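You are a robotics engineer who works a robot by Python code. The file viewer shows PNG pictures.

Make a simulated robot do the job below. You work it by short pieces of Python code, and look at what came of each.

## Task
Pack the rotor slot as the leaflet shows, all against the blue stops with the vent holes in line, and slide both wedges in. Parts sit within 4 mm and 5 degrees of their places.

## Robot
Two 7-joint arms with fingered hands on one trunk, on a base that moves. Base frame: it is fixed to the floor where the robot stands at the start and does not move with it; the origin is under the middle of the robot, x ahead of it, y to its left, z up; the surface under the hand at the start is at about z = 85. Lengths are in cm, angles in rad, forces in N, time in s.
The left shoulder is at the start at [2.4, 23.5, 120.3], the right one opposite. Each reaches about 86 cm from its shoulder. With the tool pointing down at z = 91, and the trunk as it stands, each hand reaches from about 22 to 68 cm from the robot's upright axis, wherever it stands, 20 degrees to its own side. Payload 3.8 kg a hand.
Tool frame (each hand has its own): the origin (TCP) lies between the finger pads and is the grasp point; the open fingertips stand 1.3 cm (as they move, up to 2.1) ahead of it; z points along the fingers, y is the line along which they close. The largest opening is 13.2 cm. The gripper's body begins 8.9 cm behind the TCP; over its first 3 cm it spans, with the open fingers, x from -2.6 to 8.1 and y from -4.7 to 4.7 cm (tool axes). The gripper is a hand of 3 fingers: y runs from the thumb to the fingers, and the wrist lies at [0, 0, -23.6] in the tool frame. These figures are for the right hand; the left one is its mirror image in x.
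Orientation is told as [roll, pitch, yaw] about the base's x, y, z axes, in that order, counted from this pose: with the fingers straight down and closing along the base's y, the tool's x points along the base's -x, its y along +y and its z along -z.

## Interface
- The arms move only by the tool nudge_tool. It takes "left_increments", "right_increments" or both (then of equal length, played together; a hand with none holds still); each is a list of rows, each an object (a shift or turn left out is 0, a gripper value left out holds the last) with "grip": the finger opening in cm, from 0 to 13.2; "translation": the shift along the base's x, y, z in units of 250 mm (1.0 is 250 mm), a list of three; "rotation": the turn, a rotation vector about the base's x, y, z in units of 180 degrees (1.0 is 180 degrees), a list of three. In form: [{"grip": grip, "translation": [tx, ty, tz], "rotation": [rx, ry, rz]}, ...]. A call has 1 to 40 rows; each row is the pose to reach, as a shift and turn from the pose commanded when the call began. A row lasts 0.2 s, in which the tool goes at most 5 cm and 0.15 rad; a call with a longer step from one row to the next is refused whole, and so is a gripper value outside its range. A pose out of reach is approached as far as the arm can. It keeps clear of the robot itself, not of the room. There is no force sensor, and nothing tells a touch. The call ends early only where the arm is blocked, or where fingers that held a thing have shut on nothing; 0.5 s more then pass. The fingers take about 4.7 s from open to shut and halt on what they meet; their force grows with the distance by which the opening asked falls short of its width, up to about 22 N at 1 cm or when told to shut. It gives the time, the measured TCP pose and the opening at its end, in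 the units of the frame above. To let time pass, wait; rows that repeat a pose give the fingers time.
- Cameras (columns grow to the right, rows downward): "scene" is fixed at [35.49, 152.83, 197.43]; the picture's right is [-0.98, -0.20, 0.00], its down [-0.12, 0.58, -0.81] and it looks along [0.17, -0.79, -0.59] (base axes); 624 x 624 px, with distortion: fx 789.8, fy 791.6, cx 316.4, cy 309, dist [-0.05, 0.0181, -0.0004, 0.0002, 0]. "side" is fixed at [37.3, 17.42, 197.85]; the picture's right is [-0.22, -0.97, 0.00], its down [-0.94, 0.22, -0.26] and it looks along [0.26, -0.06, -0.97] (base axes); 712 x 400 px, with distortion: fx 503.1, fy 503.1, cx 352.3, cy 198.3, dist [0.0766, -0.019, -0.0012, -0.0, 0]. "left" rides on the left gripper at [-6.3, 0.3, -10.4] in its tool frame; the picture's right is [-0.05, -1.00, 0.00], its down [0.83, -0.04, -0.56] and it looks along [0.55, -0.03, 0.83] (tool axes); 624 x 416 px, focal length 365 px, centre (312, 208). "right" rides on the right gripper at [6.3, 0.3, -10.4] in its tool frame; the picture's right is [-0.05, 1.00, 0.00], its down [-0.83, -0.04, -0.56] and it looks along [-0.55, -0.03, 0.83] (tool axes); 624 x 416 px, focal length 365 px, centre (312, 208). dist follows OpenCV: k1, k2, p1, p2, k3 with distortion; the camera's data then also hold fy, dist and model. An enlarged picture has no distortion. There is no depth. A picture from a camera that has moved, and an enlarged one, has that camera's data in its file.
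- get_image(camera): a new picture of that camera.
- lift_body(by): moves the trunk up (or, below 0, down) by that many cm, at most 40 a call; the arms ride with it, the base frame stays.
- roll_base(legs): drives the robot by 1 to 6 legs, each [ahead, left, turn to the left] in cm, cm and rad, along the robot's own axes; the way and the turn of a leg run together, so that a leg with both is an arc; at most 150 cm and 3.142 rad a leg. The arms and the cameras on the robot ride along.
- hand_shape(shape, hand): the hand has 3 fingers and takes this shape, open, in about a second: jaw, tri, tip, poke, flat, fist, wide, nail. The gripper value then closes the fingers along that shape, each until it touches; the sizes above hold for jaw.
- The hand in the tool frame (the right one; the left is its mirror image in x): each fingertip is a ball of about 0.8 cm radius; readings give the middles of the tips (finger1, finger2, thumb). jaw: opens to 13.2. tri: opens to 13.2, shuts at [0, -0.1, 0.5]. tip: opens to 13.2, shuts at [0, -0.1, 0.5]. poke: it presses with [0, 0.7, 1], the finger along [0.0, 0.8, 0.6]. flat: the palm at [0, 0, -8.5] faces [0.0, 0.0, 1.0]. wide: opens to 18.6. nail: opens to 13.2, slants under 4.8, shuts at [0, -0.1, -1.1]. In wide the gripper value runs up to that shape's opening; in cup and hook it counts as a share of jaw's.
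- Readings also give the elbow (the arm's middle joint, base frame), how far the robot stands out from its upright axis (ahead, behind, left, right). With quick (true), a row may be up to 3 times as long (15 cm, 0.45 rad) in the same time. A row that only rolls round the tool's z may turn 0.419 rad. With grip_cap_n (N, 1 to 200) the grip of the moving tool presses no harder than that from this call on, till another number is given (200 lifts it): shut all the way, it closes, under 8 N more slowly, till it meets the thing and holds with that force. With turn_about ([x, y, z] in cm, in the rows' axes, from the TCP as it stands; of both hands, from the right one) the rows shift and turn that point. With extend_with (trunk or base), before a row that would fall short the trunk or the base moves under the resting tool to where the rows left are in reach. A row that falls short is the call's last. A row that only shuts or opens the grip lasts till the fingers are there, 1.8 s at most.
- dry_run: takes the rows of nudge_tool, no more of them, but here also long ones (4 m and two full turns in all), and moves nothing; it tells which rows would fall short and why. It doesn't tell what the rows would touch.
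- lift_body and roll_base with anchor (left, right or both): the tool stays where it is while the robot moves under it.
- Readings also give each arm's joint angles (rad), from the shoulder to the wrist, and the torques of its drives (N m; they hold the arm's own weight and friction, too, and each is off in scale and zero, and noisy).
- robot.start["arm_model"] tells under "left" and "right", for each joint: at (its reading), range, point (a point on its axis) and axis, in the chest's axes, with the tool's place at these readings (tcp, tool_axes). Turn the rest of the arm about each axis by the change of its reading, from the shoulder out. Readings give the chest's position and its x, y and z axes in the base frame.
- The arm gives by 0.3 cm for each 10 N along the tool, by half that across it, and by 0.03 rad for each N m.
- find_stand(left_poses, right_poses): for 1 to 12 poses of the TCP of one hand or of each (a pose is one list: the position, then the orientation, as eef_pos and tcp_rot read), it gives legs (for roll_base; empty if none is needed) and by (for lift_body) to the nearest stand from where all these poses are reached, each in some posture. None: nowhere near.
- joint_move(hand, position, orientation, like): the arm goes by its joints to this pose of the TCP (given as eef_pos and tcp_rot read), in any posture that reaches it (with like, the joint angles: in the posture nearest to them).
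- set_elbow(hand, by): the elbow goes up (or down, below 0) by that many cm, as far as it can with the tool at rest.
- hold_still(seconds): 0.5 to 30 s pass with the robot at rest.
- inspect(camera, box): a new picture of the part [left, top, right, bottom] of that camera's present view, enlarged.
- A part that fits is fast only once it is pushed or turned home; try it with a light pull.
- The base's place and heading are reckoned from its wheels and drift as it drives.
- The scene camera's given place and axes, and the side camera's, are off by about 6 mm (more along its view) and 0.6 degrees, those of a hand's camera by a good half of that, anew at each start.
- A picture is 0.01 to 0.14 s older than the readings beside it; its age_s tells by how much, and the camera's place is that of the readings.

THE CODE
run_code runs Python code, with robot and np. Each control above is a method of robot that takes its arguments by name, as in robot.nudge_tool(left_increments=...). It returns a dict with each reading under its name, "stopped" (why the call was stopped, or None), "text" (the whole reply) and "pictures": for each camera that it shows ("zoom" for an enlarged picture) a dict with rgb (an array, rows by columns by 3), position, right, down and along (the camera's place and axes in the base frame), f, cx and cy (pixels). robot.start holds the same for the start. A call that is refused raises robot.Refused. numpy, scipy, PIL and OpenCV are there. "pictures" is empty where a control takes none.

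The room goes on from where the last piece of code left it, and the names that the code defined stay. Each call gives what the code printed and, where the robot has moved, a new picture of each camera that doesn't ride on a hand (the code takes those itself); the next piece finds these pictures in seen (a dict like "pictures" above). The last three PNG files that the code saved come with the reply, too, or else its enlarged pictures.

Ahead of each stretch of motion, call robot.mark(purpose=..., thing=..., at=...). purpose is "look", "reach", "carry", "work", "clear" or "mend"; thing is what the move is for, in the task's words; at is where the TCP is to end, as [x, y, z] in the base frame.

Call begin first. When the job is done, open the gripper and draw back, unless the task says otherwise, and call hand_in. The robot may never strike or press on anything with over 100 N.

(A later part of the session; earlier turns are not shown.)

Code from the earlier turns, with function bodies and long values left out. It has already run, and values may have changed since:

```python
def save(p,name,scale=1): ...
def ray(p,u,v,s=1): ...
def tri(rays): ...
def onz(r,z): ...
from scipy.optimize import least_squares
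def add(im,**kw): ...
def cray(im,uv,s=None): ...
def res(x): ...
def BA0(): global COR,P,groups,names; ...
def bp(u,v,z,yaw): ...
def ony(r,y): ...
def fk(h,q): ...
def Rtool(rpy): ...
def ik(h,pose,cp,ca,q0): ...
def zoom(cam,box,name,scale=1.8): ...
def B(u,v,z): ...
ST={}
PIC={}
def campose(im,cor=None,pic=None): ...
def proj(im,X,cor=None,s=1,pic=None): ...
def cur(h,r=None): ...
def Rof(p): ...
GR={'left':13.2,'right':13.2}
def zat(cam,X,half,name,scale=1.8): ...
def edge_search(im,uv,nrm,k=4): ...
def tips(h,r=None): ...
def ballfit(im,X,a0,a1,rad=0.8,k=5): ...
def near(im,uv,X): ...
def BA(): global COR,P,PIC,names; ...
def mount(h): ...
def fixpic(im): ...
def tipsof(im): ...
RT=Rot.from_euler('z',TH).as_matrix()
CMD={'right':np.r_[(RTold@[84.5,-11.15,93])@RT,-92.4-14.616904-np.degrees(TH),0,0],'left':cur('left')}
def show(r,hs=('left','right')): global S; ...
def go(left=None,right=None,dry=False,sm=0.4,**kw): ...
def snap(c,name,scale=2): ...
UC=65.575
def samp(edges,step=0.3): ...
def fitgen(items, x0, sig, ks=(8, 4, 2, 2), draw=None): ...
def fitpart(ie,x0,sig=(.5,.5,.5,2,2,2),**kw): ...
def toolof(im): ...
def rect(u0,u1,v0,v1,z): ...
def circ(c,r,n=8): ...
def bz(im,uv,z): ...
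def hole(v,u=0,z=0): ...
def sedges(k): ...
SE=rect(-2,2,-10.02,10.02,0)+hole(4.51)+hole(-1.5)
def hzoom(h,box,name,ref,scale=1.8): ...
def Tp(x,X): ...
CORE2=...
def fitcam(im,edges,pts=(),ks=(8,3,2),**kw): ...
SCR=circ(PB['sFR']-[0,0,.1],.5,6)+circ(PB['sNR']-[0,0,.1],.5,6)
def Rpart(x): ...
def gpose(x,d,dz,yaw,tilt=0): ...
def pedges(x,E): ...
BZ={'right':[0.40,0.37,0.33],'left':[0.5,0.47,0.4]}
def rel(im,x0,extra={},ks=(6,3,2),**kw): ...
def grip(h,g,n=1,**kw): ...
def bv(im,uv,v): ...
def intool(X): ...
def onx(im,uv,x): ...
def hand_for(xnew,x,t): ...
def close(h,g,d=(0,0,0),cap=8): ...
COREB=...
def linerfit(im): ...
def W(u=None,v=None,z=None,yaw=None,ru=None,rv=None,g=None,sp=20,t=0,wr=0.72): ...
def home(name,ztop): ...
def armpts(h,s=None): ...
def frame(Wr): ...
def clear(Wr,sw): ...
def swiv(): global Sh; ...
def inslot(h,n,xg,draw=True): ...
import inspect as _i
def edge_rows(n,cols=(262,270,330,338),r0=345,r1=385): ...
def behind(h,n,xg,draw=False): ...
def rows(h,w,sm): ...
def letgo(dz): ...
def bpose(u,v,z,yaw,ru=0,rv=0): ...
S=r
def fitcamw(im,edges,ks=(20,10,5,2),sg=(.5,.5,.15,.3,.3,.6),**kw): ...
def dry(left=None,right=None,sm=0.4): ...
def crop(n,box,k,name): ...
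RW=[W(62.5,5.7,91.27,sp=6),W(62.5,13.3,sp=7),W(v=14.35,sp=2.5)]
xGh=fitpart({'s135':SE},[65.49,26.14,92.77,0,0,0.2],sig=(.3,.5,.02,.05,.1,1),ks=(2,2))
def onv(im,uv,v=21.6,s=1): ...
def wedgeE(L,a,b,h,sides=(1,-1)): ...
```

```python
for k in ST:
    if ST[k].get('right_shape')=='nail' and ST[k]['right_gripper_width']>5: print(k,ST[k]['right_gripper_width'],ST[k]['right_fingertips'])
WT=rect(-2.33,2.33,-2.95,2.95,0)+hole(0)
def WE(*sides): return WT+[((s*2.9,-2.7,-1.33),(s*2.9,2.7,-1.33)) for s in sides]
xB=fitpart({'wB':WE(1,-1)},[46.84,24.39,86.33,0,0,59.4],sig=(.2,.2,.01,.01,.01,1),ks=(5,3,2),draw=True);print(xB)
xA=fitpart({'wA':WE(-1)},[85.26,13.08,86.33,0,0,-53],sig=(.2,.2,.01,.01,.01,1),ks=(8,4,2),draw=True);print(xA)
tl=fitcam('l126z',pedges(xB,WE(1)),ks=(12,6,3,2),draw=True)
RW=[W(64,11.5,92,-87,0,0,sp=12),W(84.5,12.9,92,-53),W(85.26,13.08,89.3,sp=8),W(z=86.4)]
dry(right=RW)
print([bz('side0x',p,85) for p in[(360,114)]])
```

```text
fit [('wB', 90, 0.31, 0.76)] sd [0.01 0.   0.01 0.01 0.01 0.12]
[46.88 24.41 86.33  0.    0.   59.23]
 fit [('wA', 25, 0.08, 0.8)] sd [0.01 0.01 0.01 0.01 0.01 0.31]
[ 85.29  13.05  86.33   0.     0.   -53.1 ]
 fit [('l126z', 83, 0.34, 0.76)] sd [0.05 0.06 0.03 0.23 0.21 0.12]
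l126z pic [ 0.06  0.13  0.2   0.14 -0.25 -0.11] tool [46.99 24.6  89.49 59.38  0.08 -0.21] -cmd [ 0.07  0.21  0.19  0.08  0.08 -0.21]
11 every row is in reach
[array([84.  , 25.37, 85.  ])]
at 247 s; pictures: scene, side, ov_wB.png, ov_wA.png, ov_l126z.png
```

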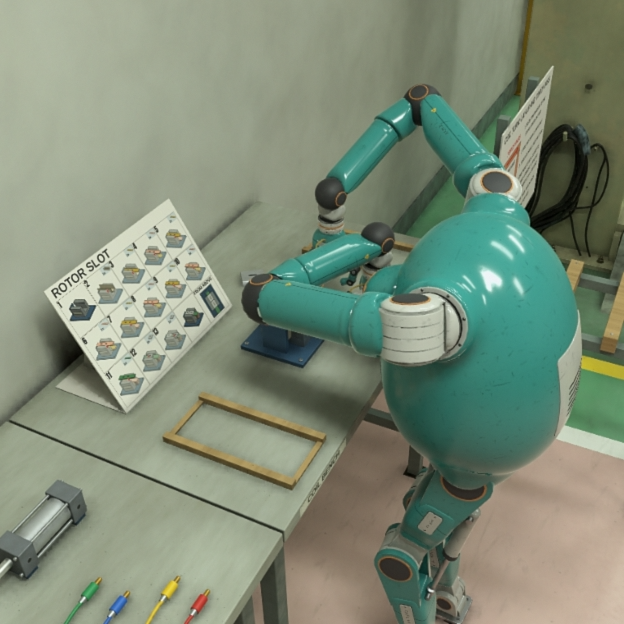

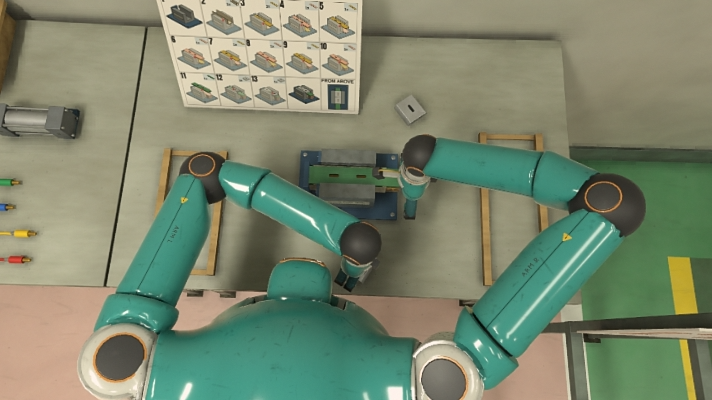

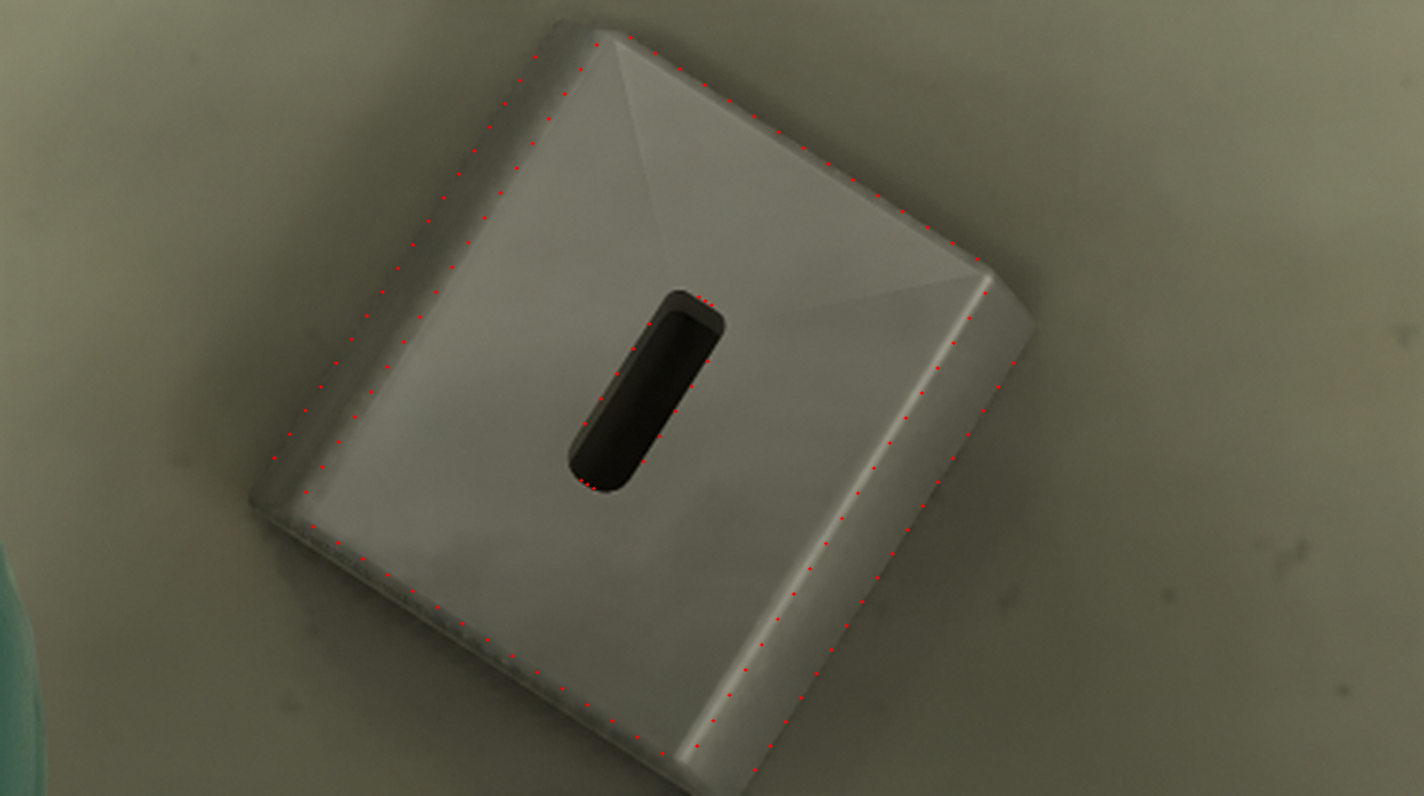

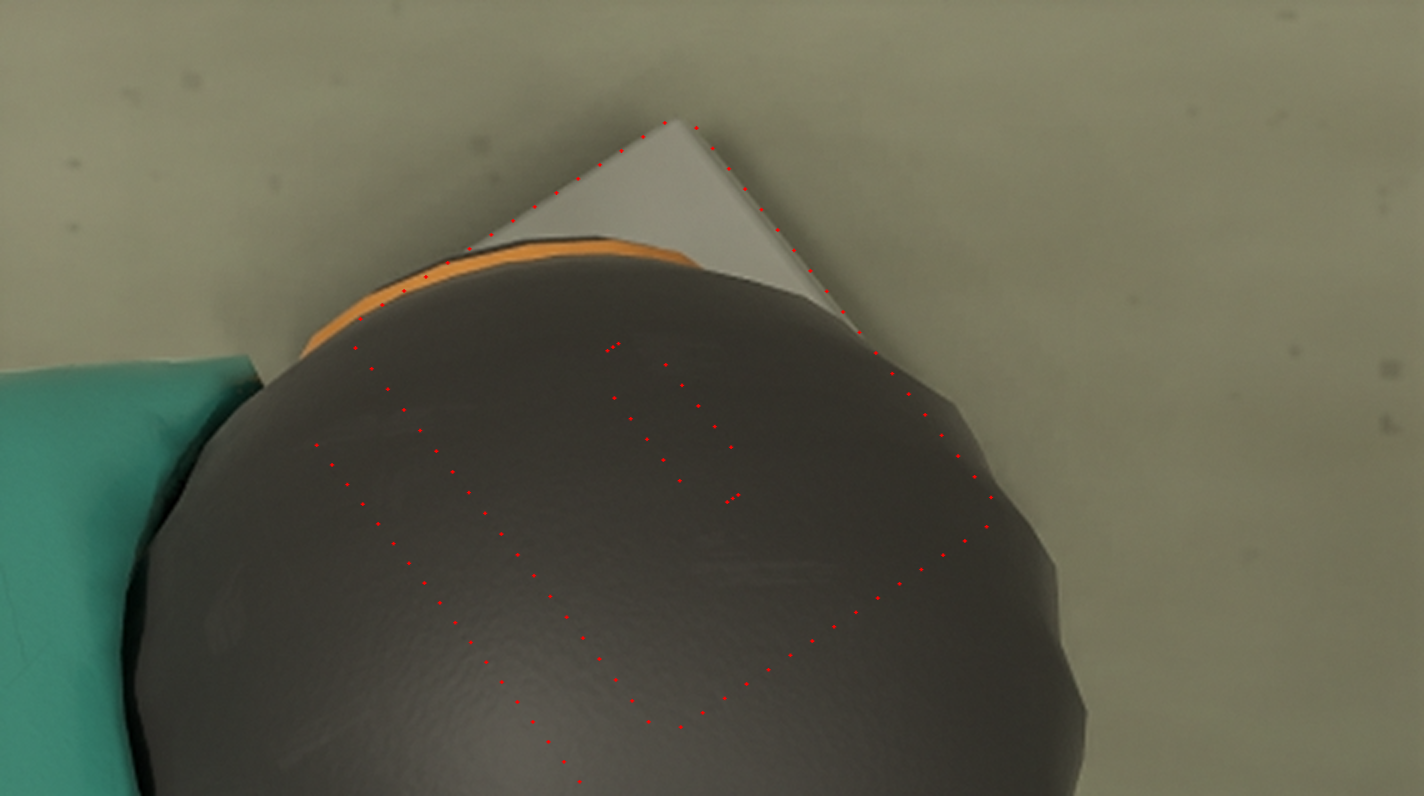

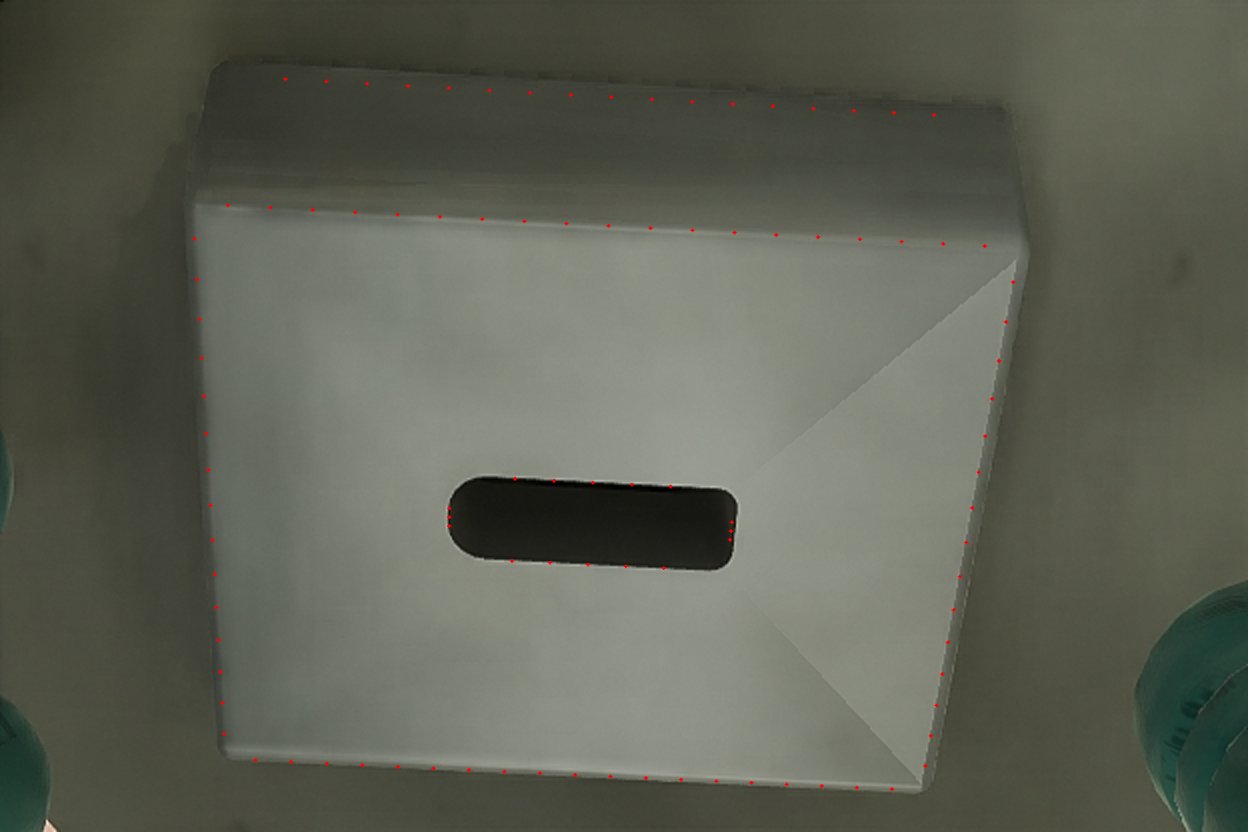

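```python
robot.mark(purpose='clear',thing='green top strip',at=B(68,10.8,92.5))
go(right=[W(63.2,12.2,91.7,-89,0,0,sp=10),W(68,10.8,92.5,-82,sp=14)])
zat('side',(85.26,13.08,86),34,'wA',0);zat('side',(UC,24,93),50,'sG',0)
r=robot.hand_shape(shape='jaw',hand='right');show(r,['right']);GR['right']=13.2;BZ['right']=[.5,.47,.4]
xA=fitpart({'wA':WE(-1)},[85.26,13.08,86.33,0,0,-53],sig=(.2,.2,.01,.01,.01,1),ks=(8,4,2),draw=True);print(xA)
```

```text
t 248.7 stopped None
right cmd [ 68.   10.8  92.5 -82.    0.    0. ] err [ 0.06  0.14  0.29 -0.05  0.19 -0.09] w 4.89 el [ 50.09  -9.61 128.9 ] 
   q [ 1.83  1.2  -1.86  1.89  1.77 -1.12  0.82] tq [14.93, 3.72, 5.83, -0.45, 0.04, 0.01, 0.28] tips [[1.25, 3.19, -1.1], [-1.27, 3.22, -1.12], [-0.07, -3.33, -1.29]]
t 249.6 stopped None
right cmd [ 68.   10.8  92.5 -82.    0.    0. ] err [ 0.04  0.13  0.26 -0.05  0.19 -0.09] w 13.0 el [ 49.96  -9.62 128.98] 
   q [ 1.83  1.2  -1.86  1.89  1.77 -1.12  0.82] tq [14.87, 4.43, 5.62, -0.37, 0.02, 0.05, 0.19] tips [[1.23, 7.37, 0.52], [-1.25, 7.31, 0.56], [0.03, -7.38, 0.5]]
 fit [('wA', 72, 0.18, 0.92)] sd [0.01 0.01 0.01 0.01 0.01 0.14]
[ 85.28  13.04  86.33  -0.     0.   -53.  ]
at 250 s; pictures: scene, side, ov_wA.png
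```

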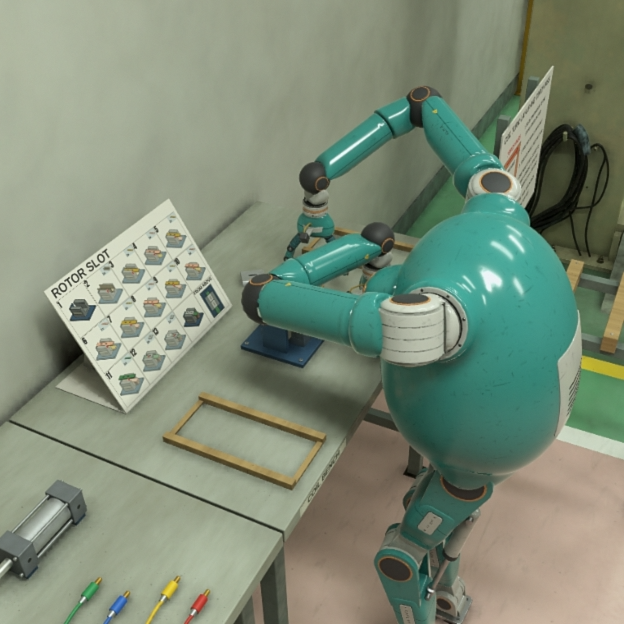

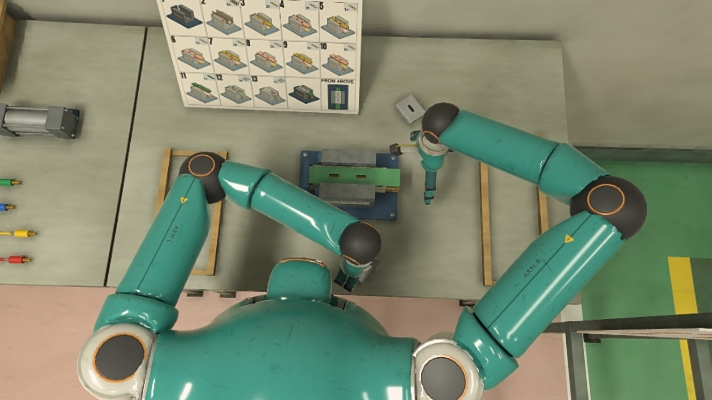

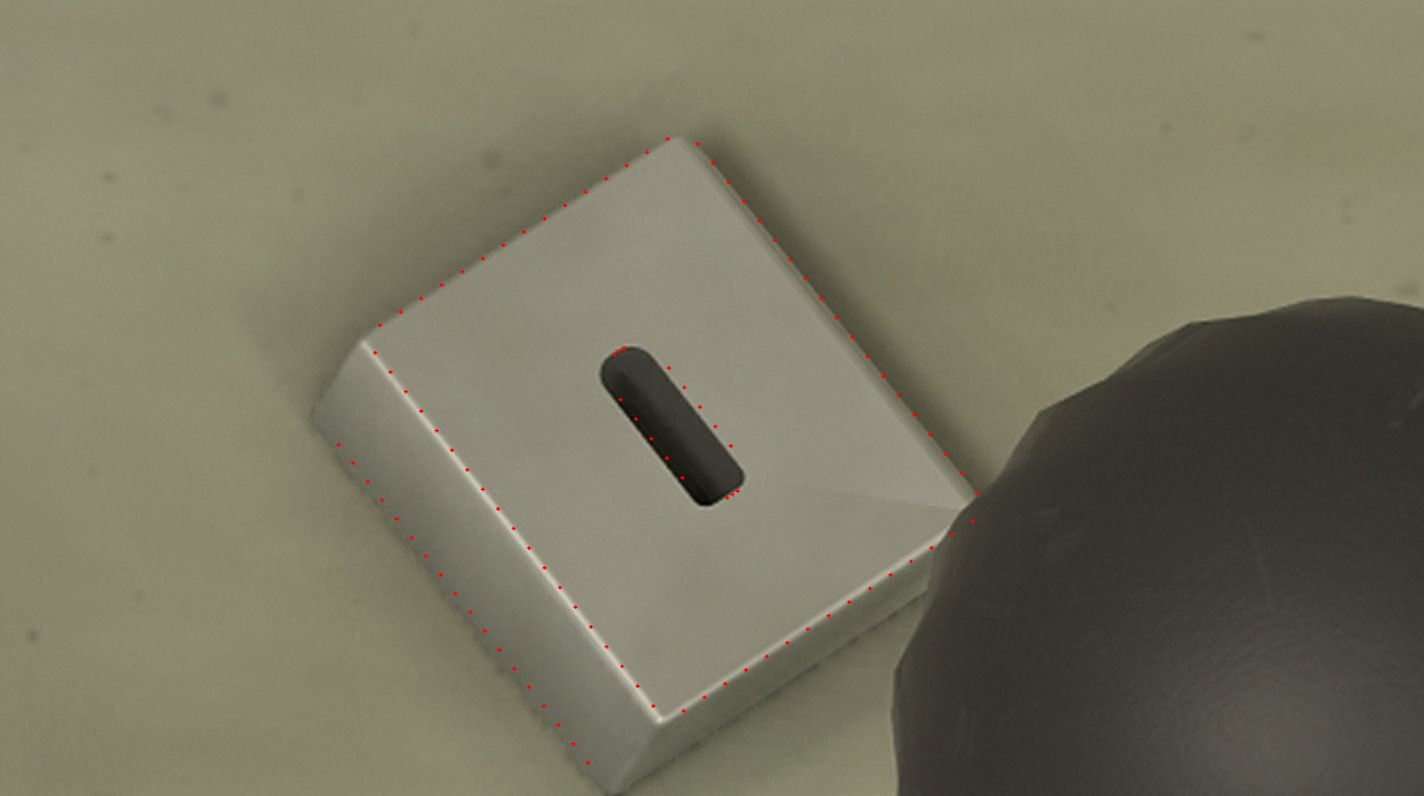

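```python
xA=np.array([85.23,13.11,86.33,0,0,-53.]);xB=np.array([46.85,24.39,86.33,0,0,59.3])
robot.mark(purpose='reach',thing='wedge 1',at=B(46.85,24.3,86.5))
RW=[W(76,10.8,93,-70,g=7.3,sp=12),W(84.7,12.9,91.5,-53,sp=12),W(85.23,13.1,89.3,sp=6)]
LW=[W(46.84,24.23,87.6,59.2,sp=4),W(z=86.5,sp=3)]
dry(left=LW,right=RW);go(left=LW,right=RW,grip_cap_n=200)
snap('left','l136',0);hzoom('left',[170,40,470,240],'l136z','l136',2);snap('right','r136',0);hzoom('right',[190,55,430,215],'r136z','r136',2)
for n in('l136','r136'): PIC[n]=PIC[n+'z']=np.zeros(6);print(toolof(n))
```

```text
12 every row is in reach
t 252.3 stopped None
left cmd [46.84 24.23 86.5  59.2   0.    0.  ] err [-0.05 -0.26  0.02 -0.19 -0.21 -0.01] w 7.34 el [ 57.44  52.12 110.82] 
   q [ 1.47  0.15 -1.39  1.9  -1.85  1.57  1.49] tq [11.31, 2.96, 5.41, 2.44, 0.02, -0.11, 0.07] tips [[-1.14, 4.52, 0.52], [1.21, 4.31, 0.49], [0.0, -4.48, 0.52]]
right cmd [ 85.23  13.1   89.3  -53.     0.     0.  ] err [-0.06 -0.05 -0.03  0.28  0.11  0.23] w 7.25 el [ 58.12   2.64 120.3 ] 
   q [ 1.65  0.69 -1.73  0.87  1.93 -1.28 -0.19] tq [19.64, 6.5, 4.29, -0.71, -0.1, 0.15, 0.28] tips [[1.17, 4.44, 0.42], [-1.18, 4.38, 0.67], [0.06, -4.63, 0.44]]
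[46.86 24.   86.55 59.03 -0.14 -0.02]
[ 85.2   13.02  89.2  -52.8    0.12   0.26]
at 252 s; pictures: scene, side, l136z.png, r136z.png
```

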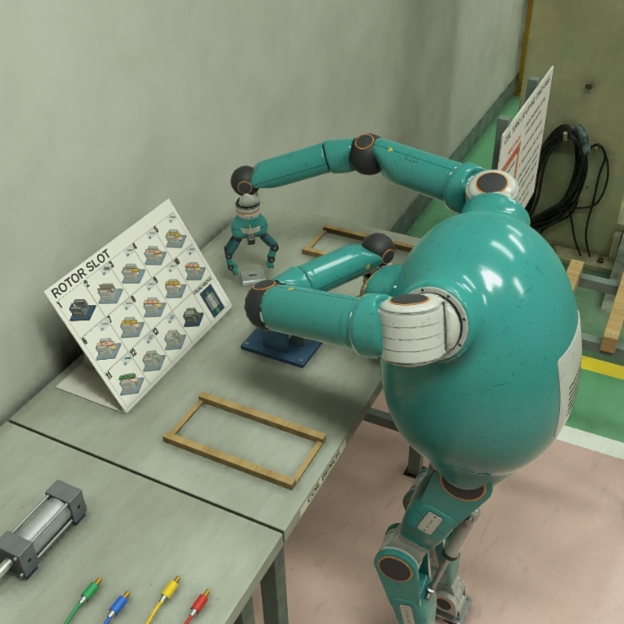

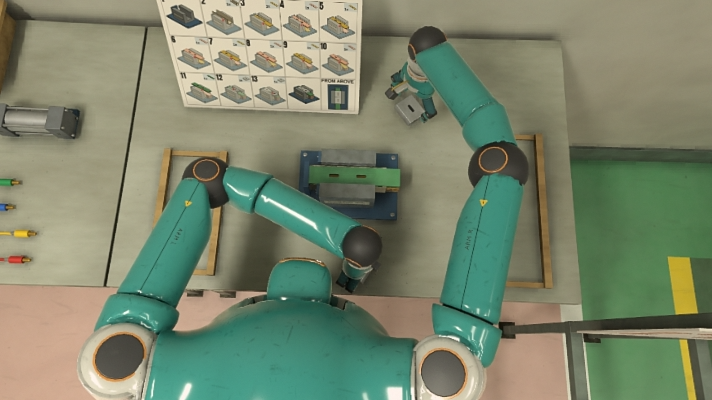

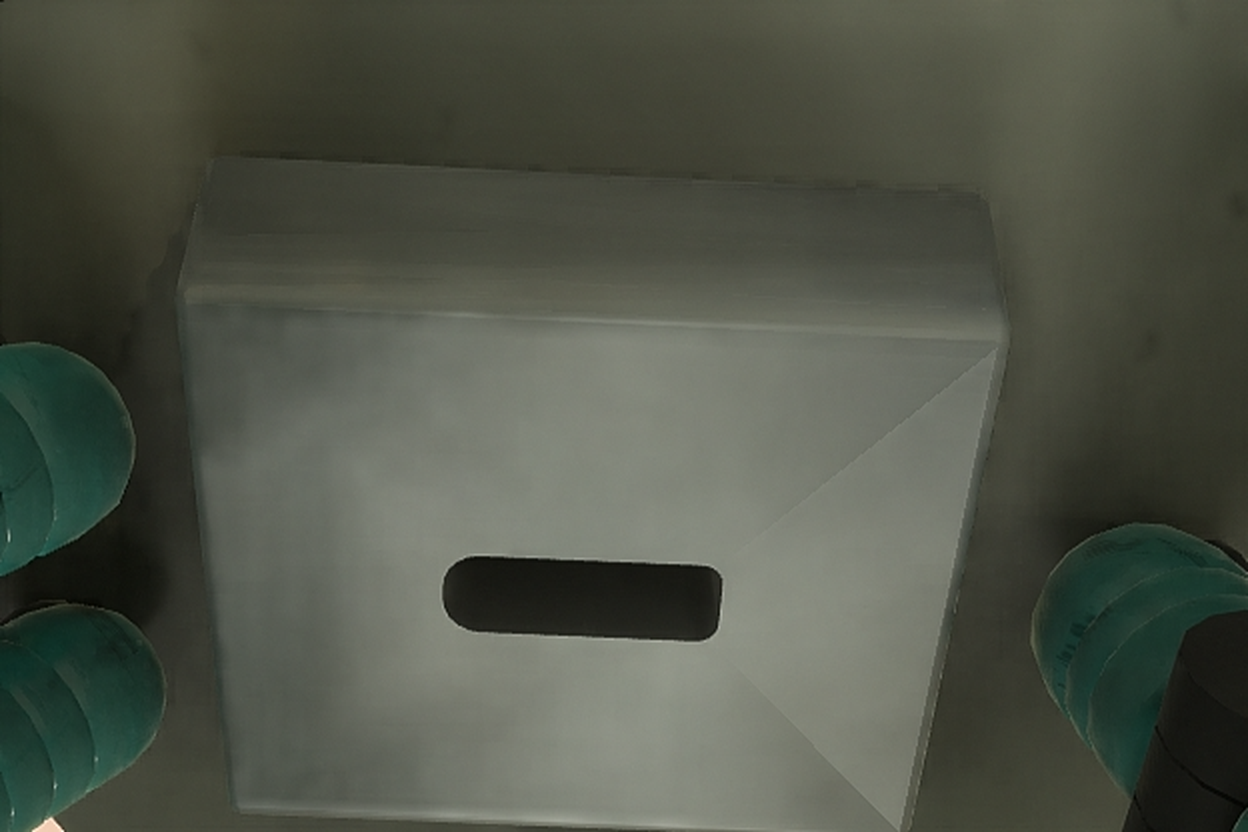

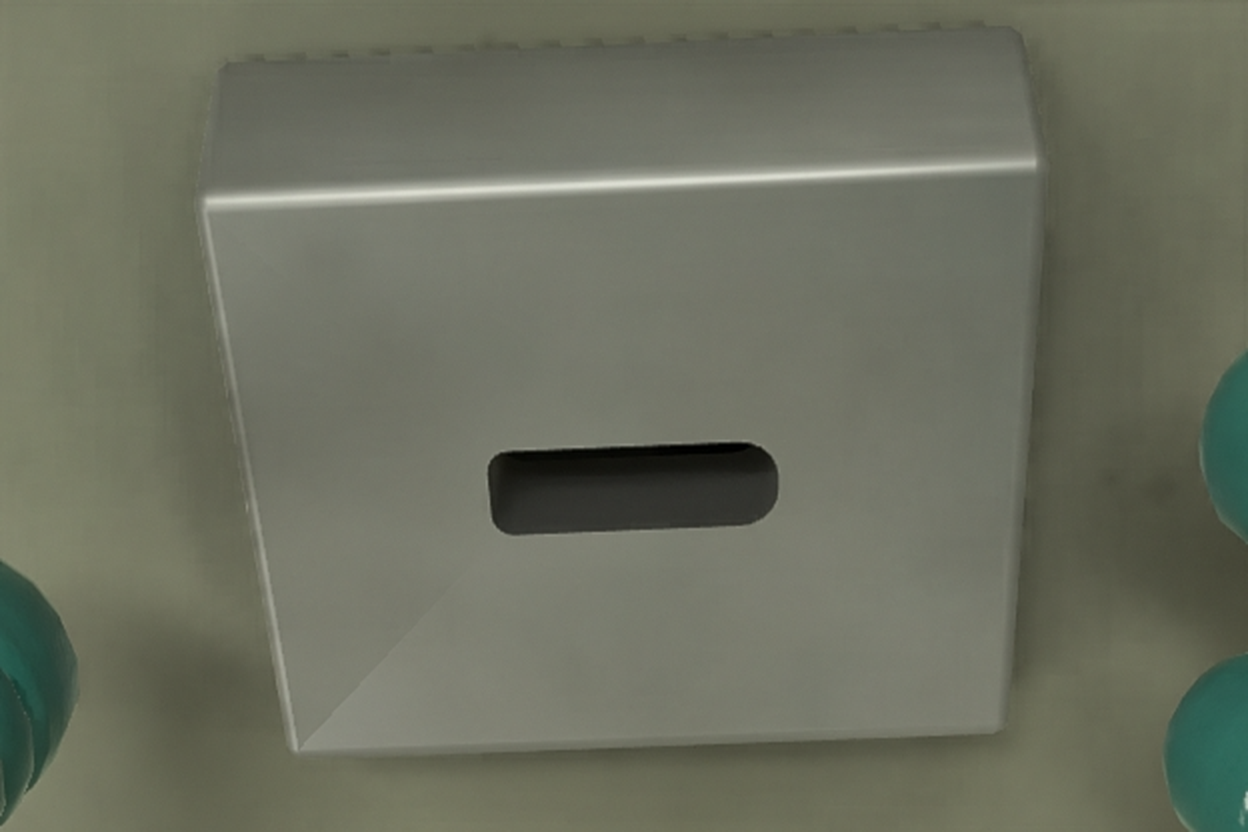

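```python
def wp(k,D):
    L,a,b,h=D
    if k[0]=='t': return np.array([a*k[1],L*k[2],-.03])
    if k[0]=='b': return np.array([b*k[1],L*k[2],-h])
    return np.array([.35*k[1],1.1*k[2],0])
PT={'l126z':[(('t',1,1),(187,197)),(('t',1,-1),(1029,243)),(('t',-1,-1),(932,795)),(('t',-1,1),(218,758)),(('b',1,1),(212,58)),(('b',1,-1),(1010,102)),(('h',0,1),(448,517)),(('h',0,-1),(736,529)),(('h',1,0),(595,482)),(('h',-1,0),(591,563))],
'l136z':[(('t',1,1),(179,292)),(('t',1,-1),(1009,333)),(('t',-1,1),(232,812)),(('b',1,1),(213,153)),(('b',1,-1),(987,192)),(('h',0,1),(442,594)),(('h',0,-1),(720,603)),(('h',1,0),(585,560)),(('h',-1,0),(580,636))],
'r136z':[(('t',-1,-1),(198,203)),(('t',-1,1),(1045,160)),(('t',1,1),(1008,733)),(('t',1,-1),(288,756)),(('b',-1,-1),(220,61)),(('b',-1,1),(1021,24)),(('h',0,-1),(490,494)),(('h',0,1),(778,483)),(('h',-1,0),(632,446)),(('h',1,0),(635,529))],
'wB':[(('t',1,-1),(612,26)),(('t',-1,-1),(997,270)),(('t',1,1),(296,520)),(('t',-1,1),(683,770)),(('b',1,-1),(556,16)),(('b',-1,-1),(1037,323)),(('b',1,1),(246,503)),(('h',0,-1),(702,302)),(('h',0,1),(587,487))],
'wA':[(('t',-1,1),(362,340)),(('t',-1,-1),(660,723)),(('b',-1,1),(308,418)),(('b',-1,-1),(610,798)),(('h',0,1),(613,352)),(('h',0,-1),(729,495))]}
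HN=['l126z','l136z','r136z']
def res(p,show=False):
    D=p[:4];xb=np.r_[p[4:6],85+D[3],0,0,p[6]];xa=np.r_[p[7:9],85+D[3],0,0,p[9]];o=[]
    pic={n:np.r_[p[10+6*i:13+6*i],np.radians(p[13+6*i:16+6*i])] for i,n in enumerate(HN)}
    for n,P in PT.items():
        x=xa if n in('r136z','wA') else xb
        e=proj(n,Tp(x,np.array([wp(k,D) for k,_ in P])),None,2,pic)-np.array([q for _,q in P]);o.append(e.ravel()/3)
        if show: print(n,np.round(e,0).tolist())
    m=np.tile([0,.1,-.05,0,.05,.12],3);return np.r_[np.concatenate(o),(p[10:]-m)/np.tile([.08,.08,.06,.15,.15,.15],3)]
s=least_squares(res,np.r_[2.95,2.3,2.9,1.33,46.85,24.39,59.3,85.23,13.11,-53,np.zeros(18)]);res(s.x,True)
print(np.round(s.x[:10],3).tolist(),np.round(np.sqrt(np.diag(np.linalg.inv(s.jac.T@s.jac)))[:4],3).tolist());WD=s.x[:4]
xB=np.r_[s.x[4:6],85+WD[3],0,0,s.x[6]];xA=np.r_[s.x[7:9],85+WD[3],0,0,s.x[9]]
for i,n in enumerate(HN):
    PIC[n]=np.r_[s.x[10+6*i:13+6*i],np.radians(s.x[13+6*i:16+6*i])];t=toolof(n);x=xA if n[0]=='r' else xB;print(n,s.x[10+6*i:16+6*i],t,(t[:3]-x[:3])@Rpart(x))
```

```text
l126z [[-2.0, 0.0], [2.0, 0.0], [-2.0, -4.0], [2.0, -0.0], [1.0, 0.0], [1.0, 1.0], [-0.0, -1.0], [0.0, 2.0], [-0.0, -1.0], [-1.0, 2.0]]
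l136z [[-1.0, 2.0], [1.0, -0.0], [1.0, -1.0], [-2.0, 1.0], [-1.0, -0.0], [1.0, -2.0], [1.0, 1.0], [-1.0, -1.0], [1.0, -0.0]]
r136z [[-2.0, -4.0], [2.0, 1.0], [-3.0, -1.0], [4.0, 2.0], [-2.0, 1.0], [-1.0, 0.0], [-1.0, 1.0], [1.0, 0.0], [-0.0, -0.0], [1.0, 2.0]]
wB [[-2.0, 2.0], [-2.0, 2.0], [-2.0, -2.0], [-1.0, -3.0], [2.0, 2.0], [3.0, 1.0], [-0.0, -1.0], [2.0, 0.0], [0.0, -1.0]]
wA [[-2.0, -2.0], [4.0, 0.0], [-1.0, -1.0], [-2.0, 2.0], [2.0, 0.0], [-1.0, 0.0]]
[2.948, 2.304, 2.918, 1.4, 46.85, 24.411, 59.475, 85.231, 13.094, -52.988] [0.006, 0.008, 0.012, 0.03]
l126z [-0.03  0.08 -0.08  0.03  0.03  0.11] [46.89 24.48 89.24 59.61 -0.09  0.04] [0.08 0.   2.84]
l136z [ 0.03  0.15 -0.06  0.07  0.04  0.22] [46.86 24.15 86.49 59.25 -0.08  0.03] [-0.22 -0.14  0.09]
r136z [-0.04  0.04  0.   -0.09  0.1   0.12] [ 85.16  13.04  89.21 -52.68   0.01   0.34] [ 0.   -0.09  2.81]
at 252 s; pictures: none, as the robot has not moved
```

```python
close('left',4.4,d=(0,0.22,-0.03),cap=18)
assert 5.2<S['left_gripper_width']<5.9
snap('left','l137',0);hzoom('left',[160,50,475,260],'l137z','l137',2)
robot.mark(purpose='carry',thing='wedge 1',at=B(65.58,18.3,94.6))
go(left=[W(z=88.5,sp=5)])
snap('left','l138',0);hzoom('left',[160,50,475,260],'l138z','l138',2)
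```

```text
t 253.5 stopped None
left cmd [46.84 24.45 86.47 59.2   0.    0.  ] err [ 0.06 -0.03 -0.15 -0.19 -0.21 -0.01] w 5.4 el [ 57.52  52.45 110.94] 
   q [ 1.47  0.15 -1.39  1.91 -1.85  1.57  1.49] tq [11.16, 1.45, 6.0, 2.42, -0.03, -0.09, 0.06] tips [[-1.23, 3.55, 0.5], [1.22, 3.57, 0.46], [-0.04, -3.58, 0.35]]
t 255.0 stopped None
left cmd [46.84 24.45 88.5  59.2   0.    0.  ] err [-0.14 -0.1   0.07 -0.19 -0.21 -0.01] w 5.38 el [ 57.59  52.22 112.03] 
   q [ 1.5   0.16 -1.35  1.93 -1.81  1.6   1.5 ] tq [11.88, 2.05, 5.96, 2.15, -0.01, 0.0, 0.1] tips [[-1.18, 3.46, 0.44], [1.19, 3.47, 0.52], [-0.04, -3.58, 0.35]]
at 255 s; pictures: scene, side, l137z.png, l138z.png
```

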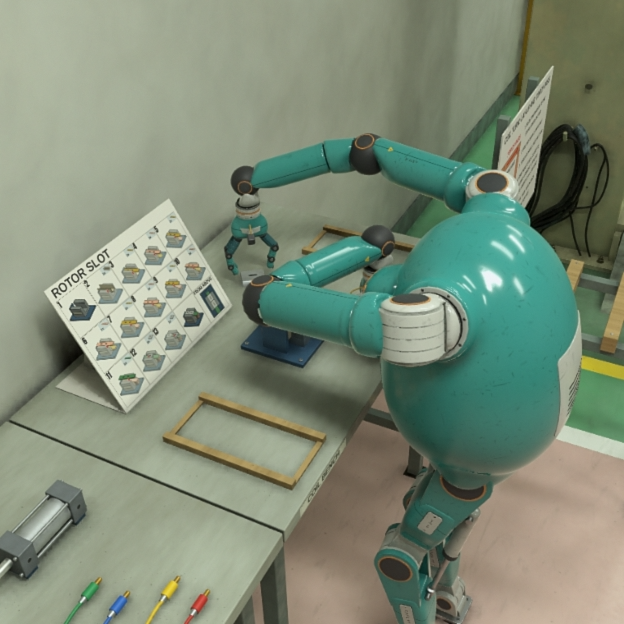

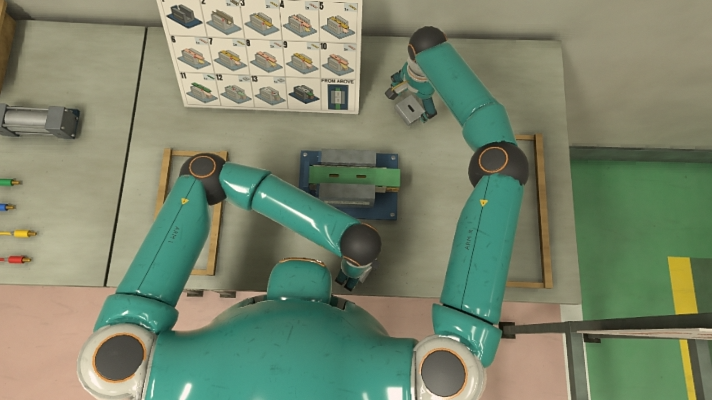

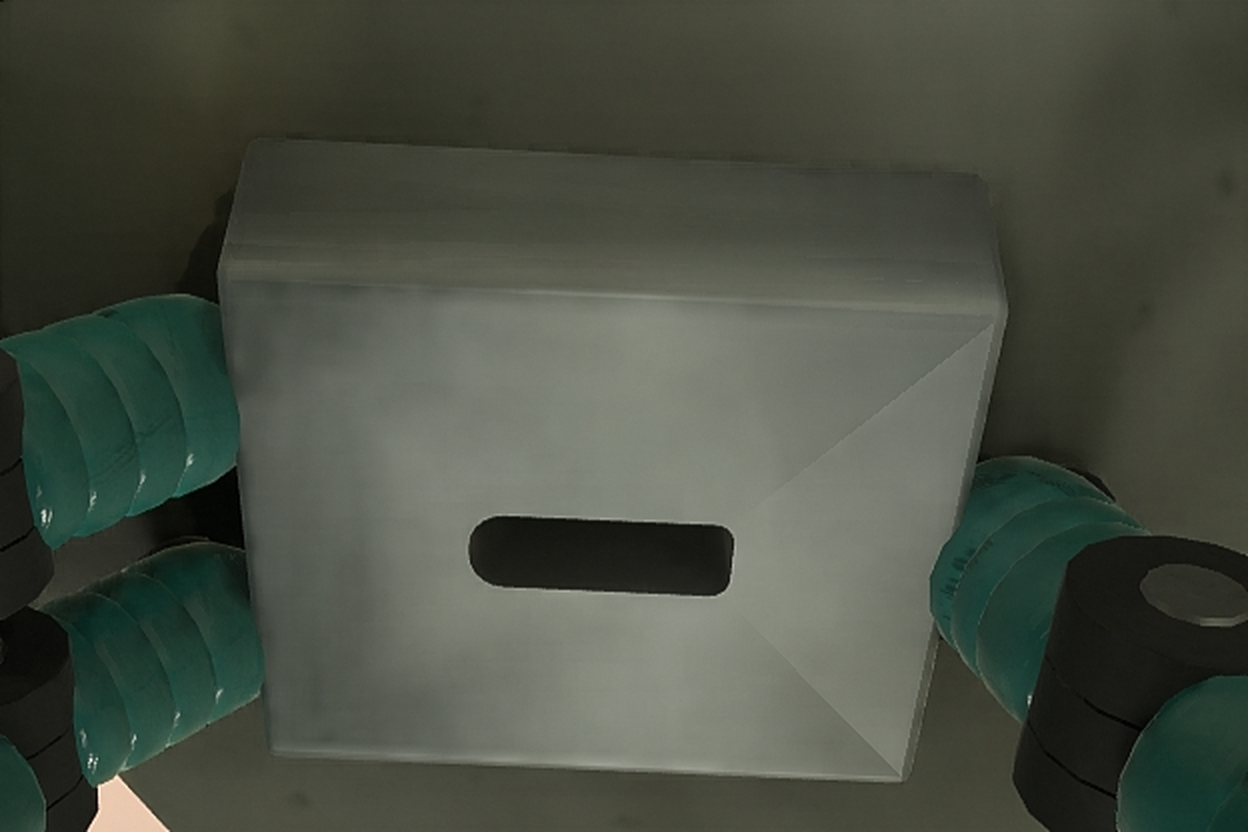

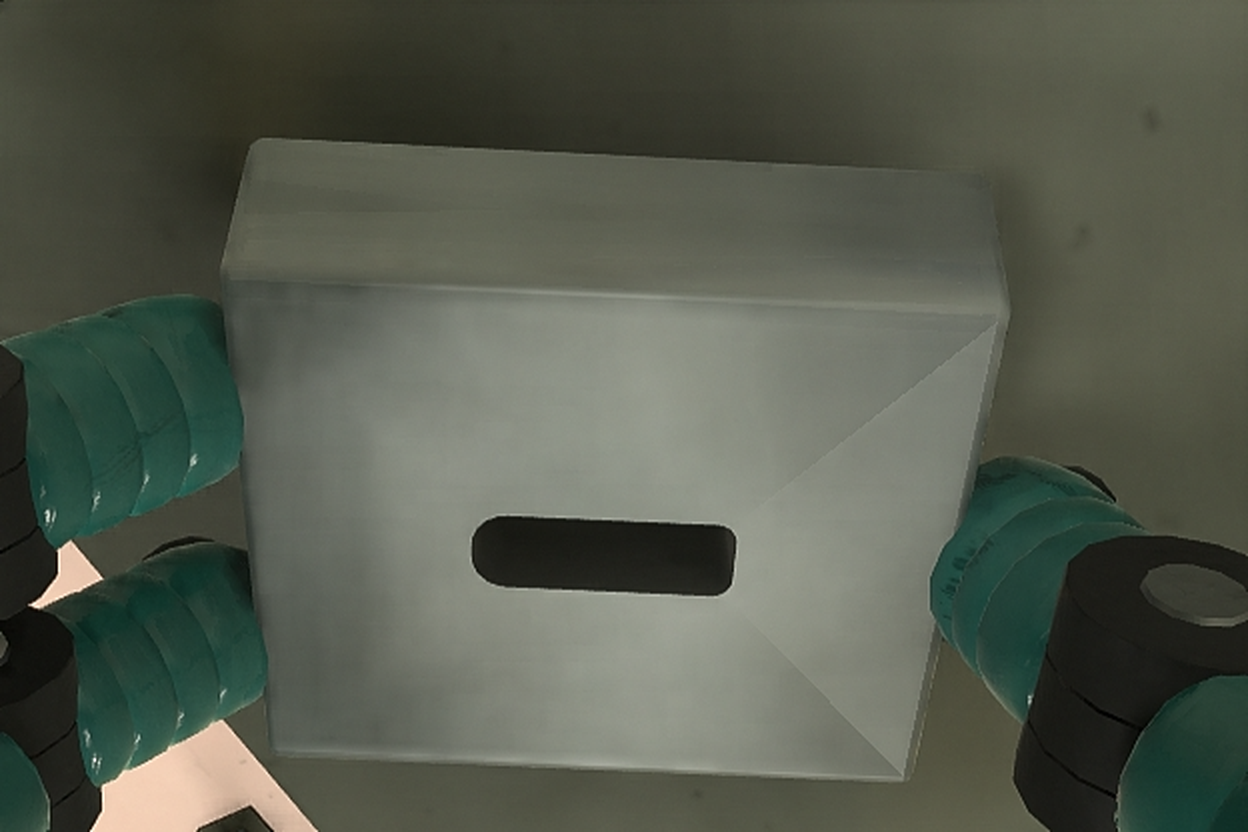

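```python
def wfit(n,P,x0,sig=(.5,.5,.3,.3,.3,2),extra=()):
    def rs(x):
        o=[(proj(m,Tp(x,np.array([wp(k,WD) for k,_ in Q])),None,2)-np.array([q for _,q in Q])).ravel()/2.5 for m,Q in[(n,P),*extra]]
        return np.r_[np.concatenate(o),(x-x0)/sig]
    s=least_squares(rs,x0);print('wedge',s.x,'sd',np.sqrt(np.diag(np.linalg.inv(s.jac.T@s.jac))),'res',np.round(s.fun[:-6]*2.5).tolist());return s.x
P138=[(('t',1,1),(220,274)),(('t',1,-1),(1010,312)),(('t',-1,-1),(909,782)),(('t',-1,1),(270,755)),(('b',1,1),(253,136)),(('b',1,-1),(987,173)),(('h',0,1),(471,551)),(('h',0,-1),(735,560)),(('h',1,0),(606,520)),(('h',-1,0),(602,591))]
PIC['l138z']=PIC['l136z'];t138=toolof('l138z');print(t138)
x138=wfit('l138z',P138,np.r_[t138[:3],0,0,59.4]);print((t138[:3]-x138[:3])@Rpart(x138))
p=hand_for(np.array([UC,16.3,94.9,0,0,0]),x138,t138)-np.array([0,0.03,-.05,0,0,0]);print(p)
LW=[W(50,21,95.5,45,sp=14),W(62,15.3,96.5,8,sp=16),W(p[0],15.6,95.7,*p[3:],sp=10),W(*p,sp=4)]
dry(left=LW+[W(v=30,z=94.5)]);go(left=LW)
snap('left','l139',2);zat('side',(UC,20,94),45,'s139',2)
```

```text
[46.8  24.5  88.5  59.22 -0.12  0.01]
wedge [46.76 24.54 88.48 -0.05 -0.14 59.34] sd [0.01 0.01 0.02 0.26 0.24 0.16] res [2.0, -2.0, 0.0, -2.0, -1.0, -1.0, 1.0, 1.0, -1.0, 0.0, -0.0, 0.0, 0.0, 0.0, -0.0, 3.0, -1.0, 0.0, -1.0, 1.0]
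[-0.01 -0.06  0.02]
[65.57 16.21 94.97 -0.12  0.    0.25]
16 every row is in reach
t 257.8 stopped None
left cmd [65.57 16.21 94.97 -0.12  0.    0.25] err [-0.06 -0.05  0.09 -0.23 -0.12  0.04] w 5.38 el [ 56.29  44.59 118.51] 
   q [ 1.75 -0.02 -1.23  0.99 -1.64  1.58 -0.23] tq [15.13, 5.81, 4.62, 1.82, -0.15, -0.2, 0.13] tips [[-1.18, 3.46, 0.44], [1.19, 3.47, 0.52], [-0.04, -3.58, 0.35]]
at 258 s; pictures: scene, side, l139.png, s139.png
```

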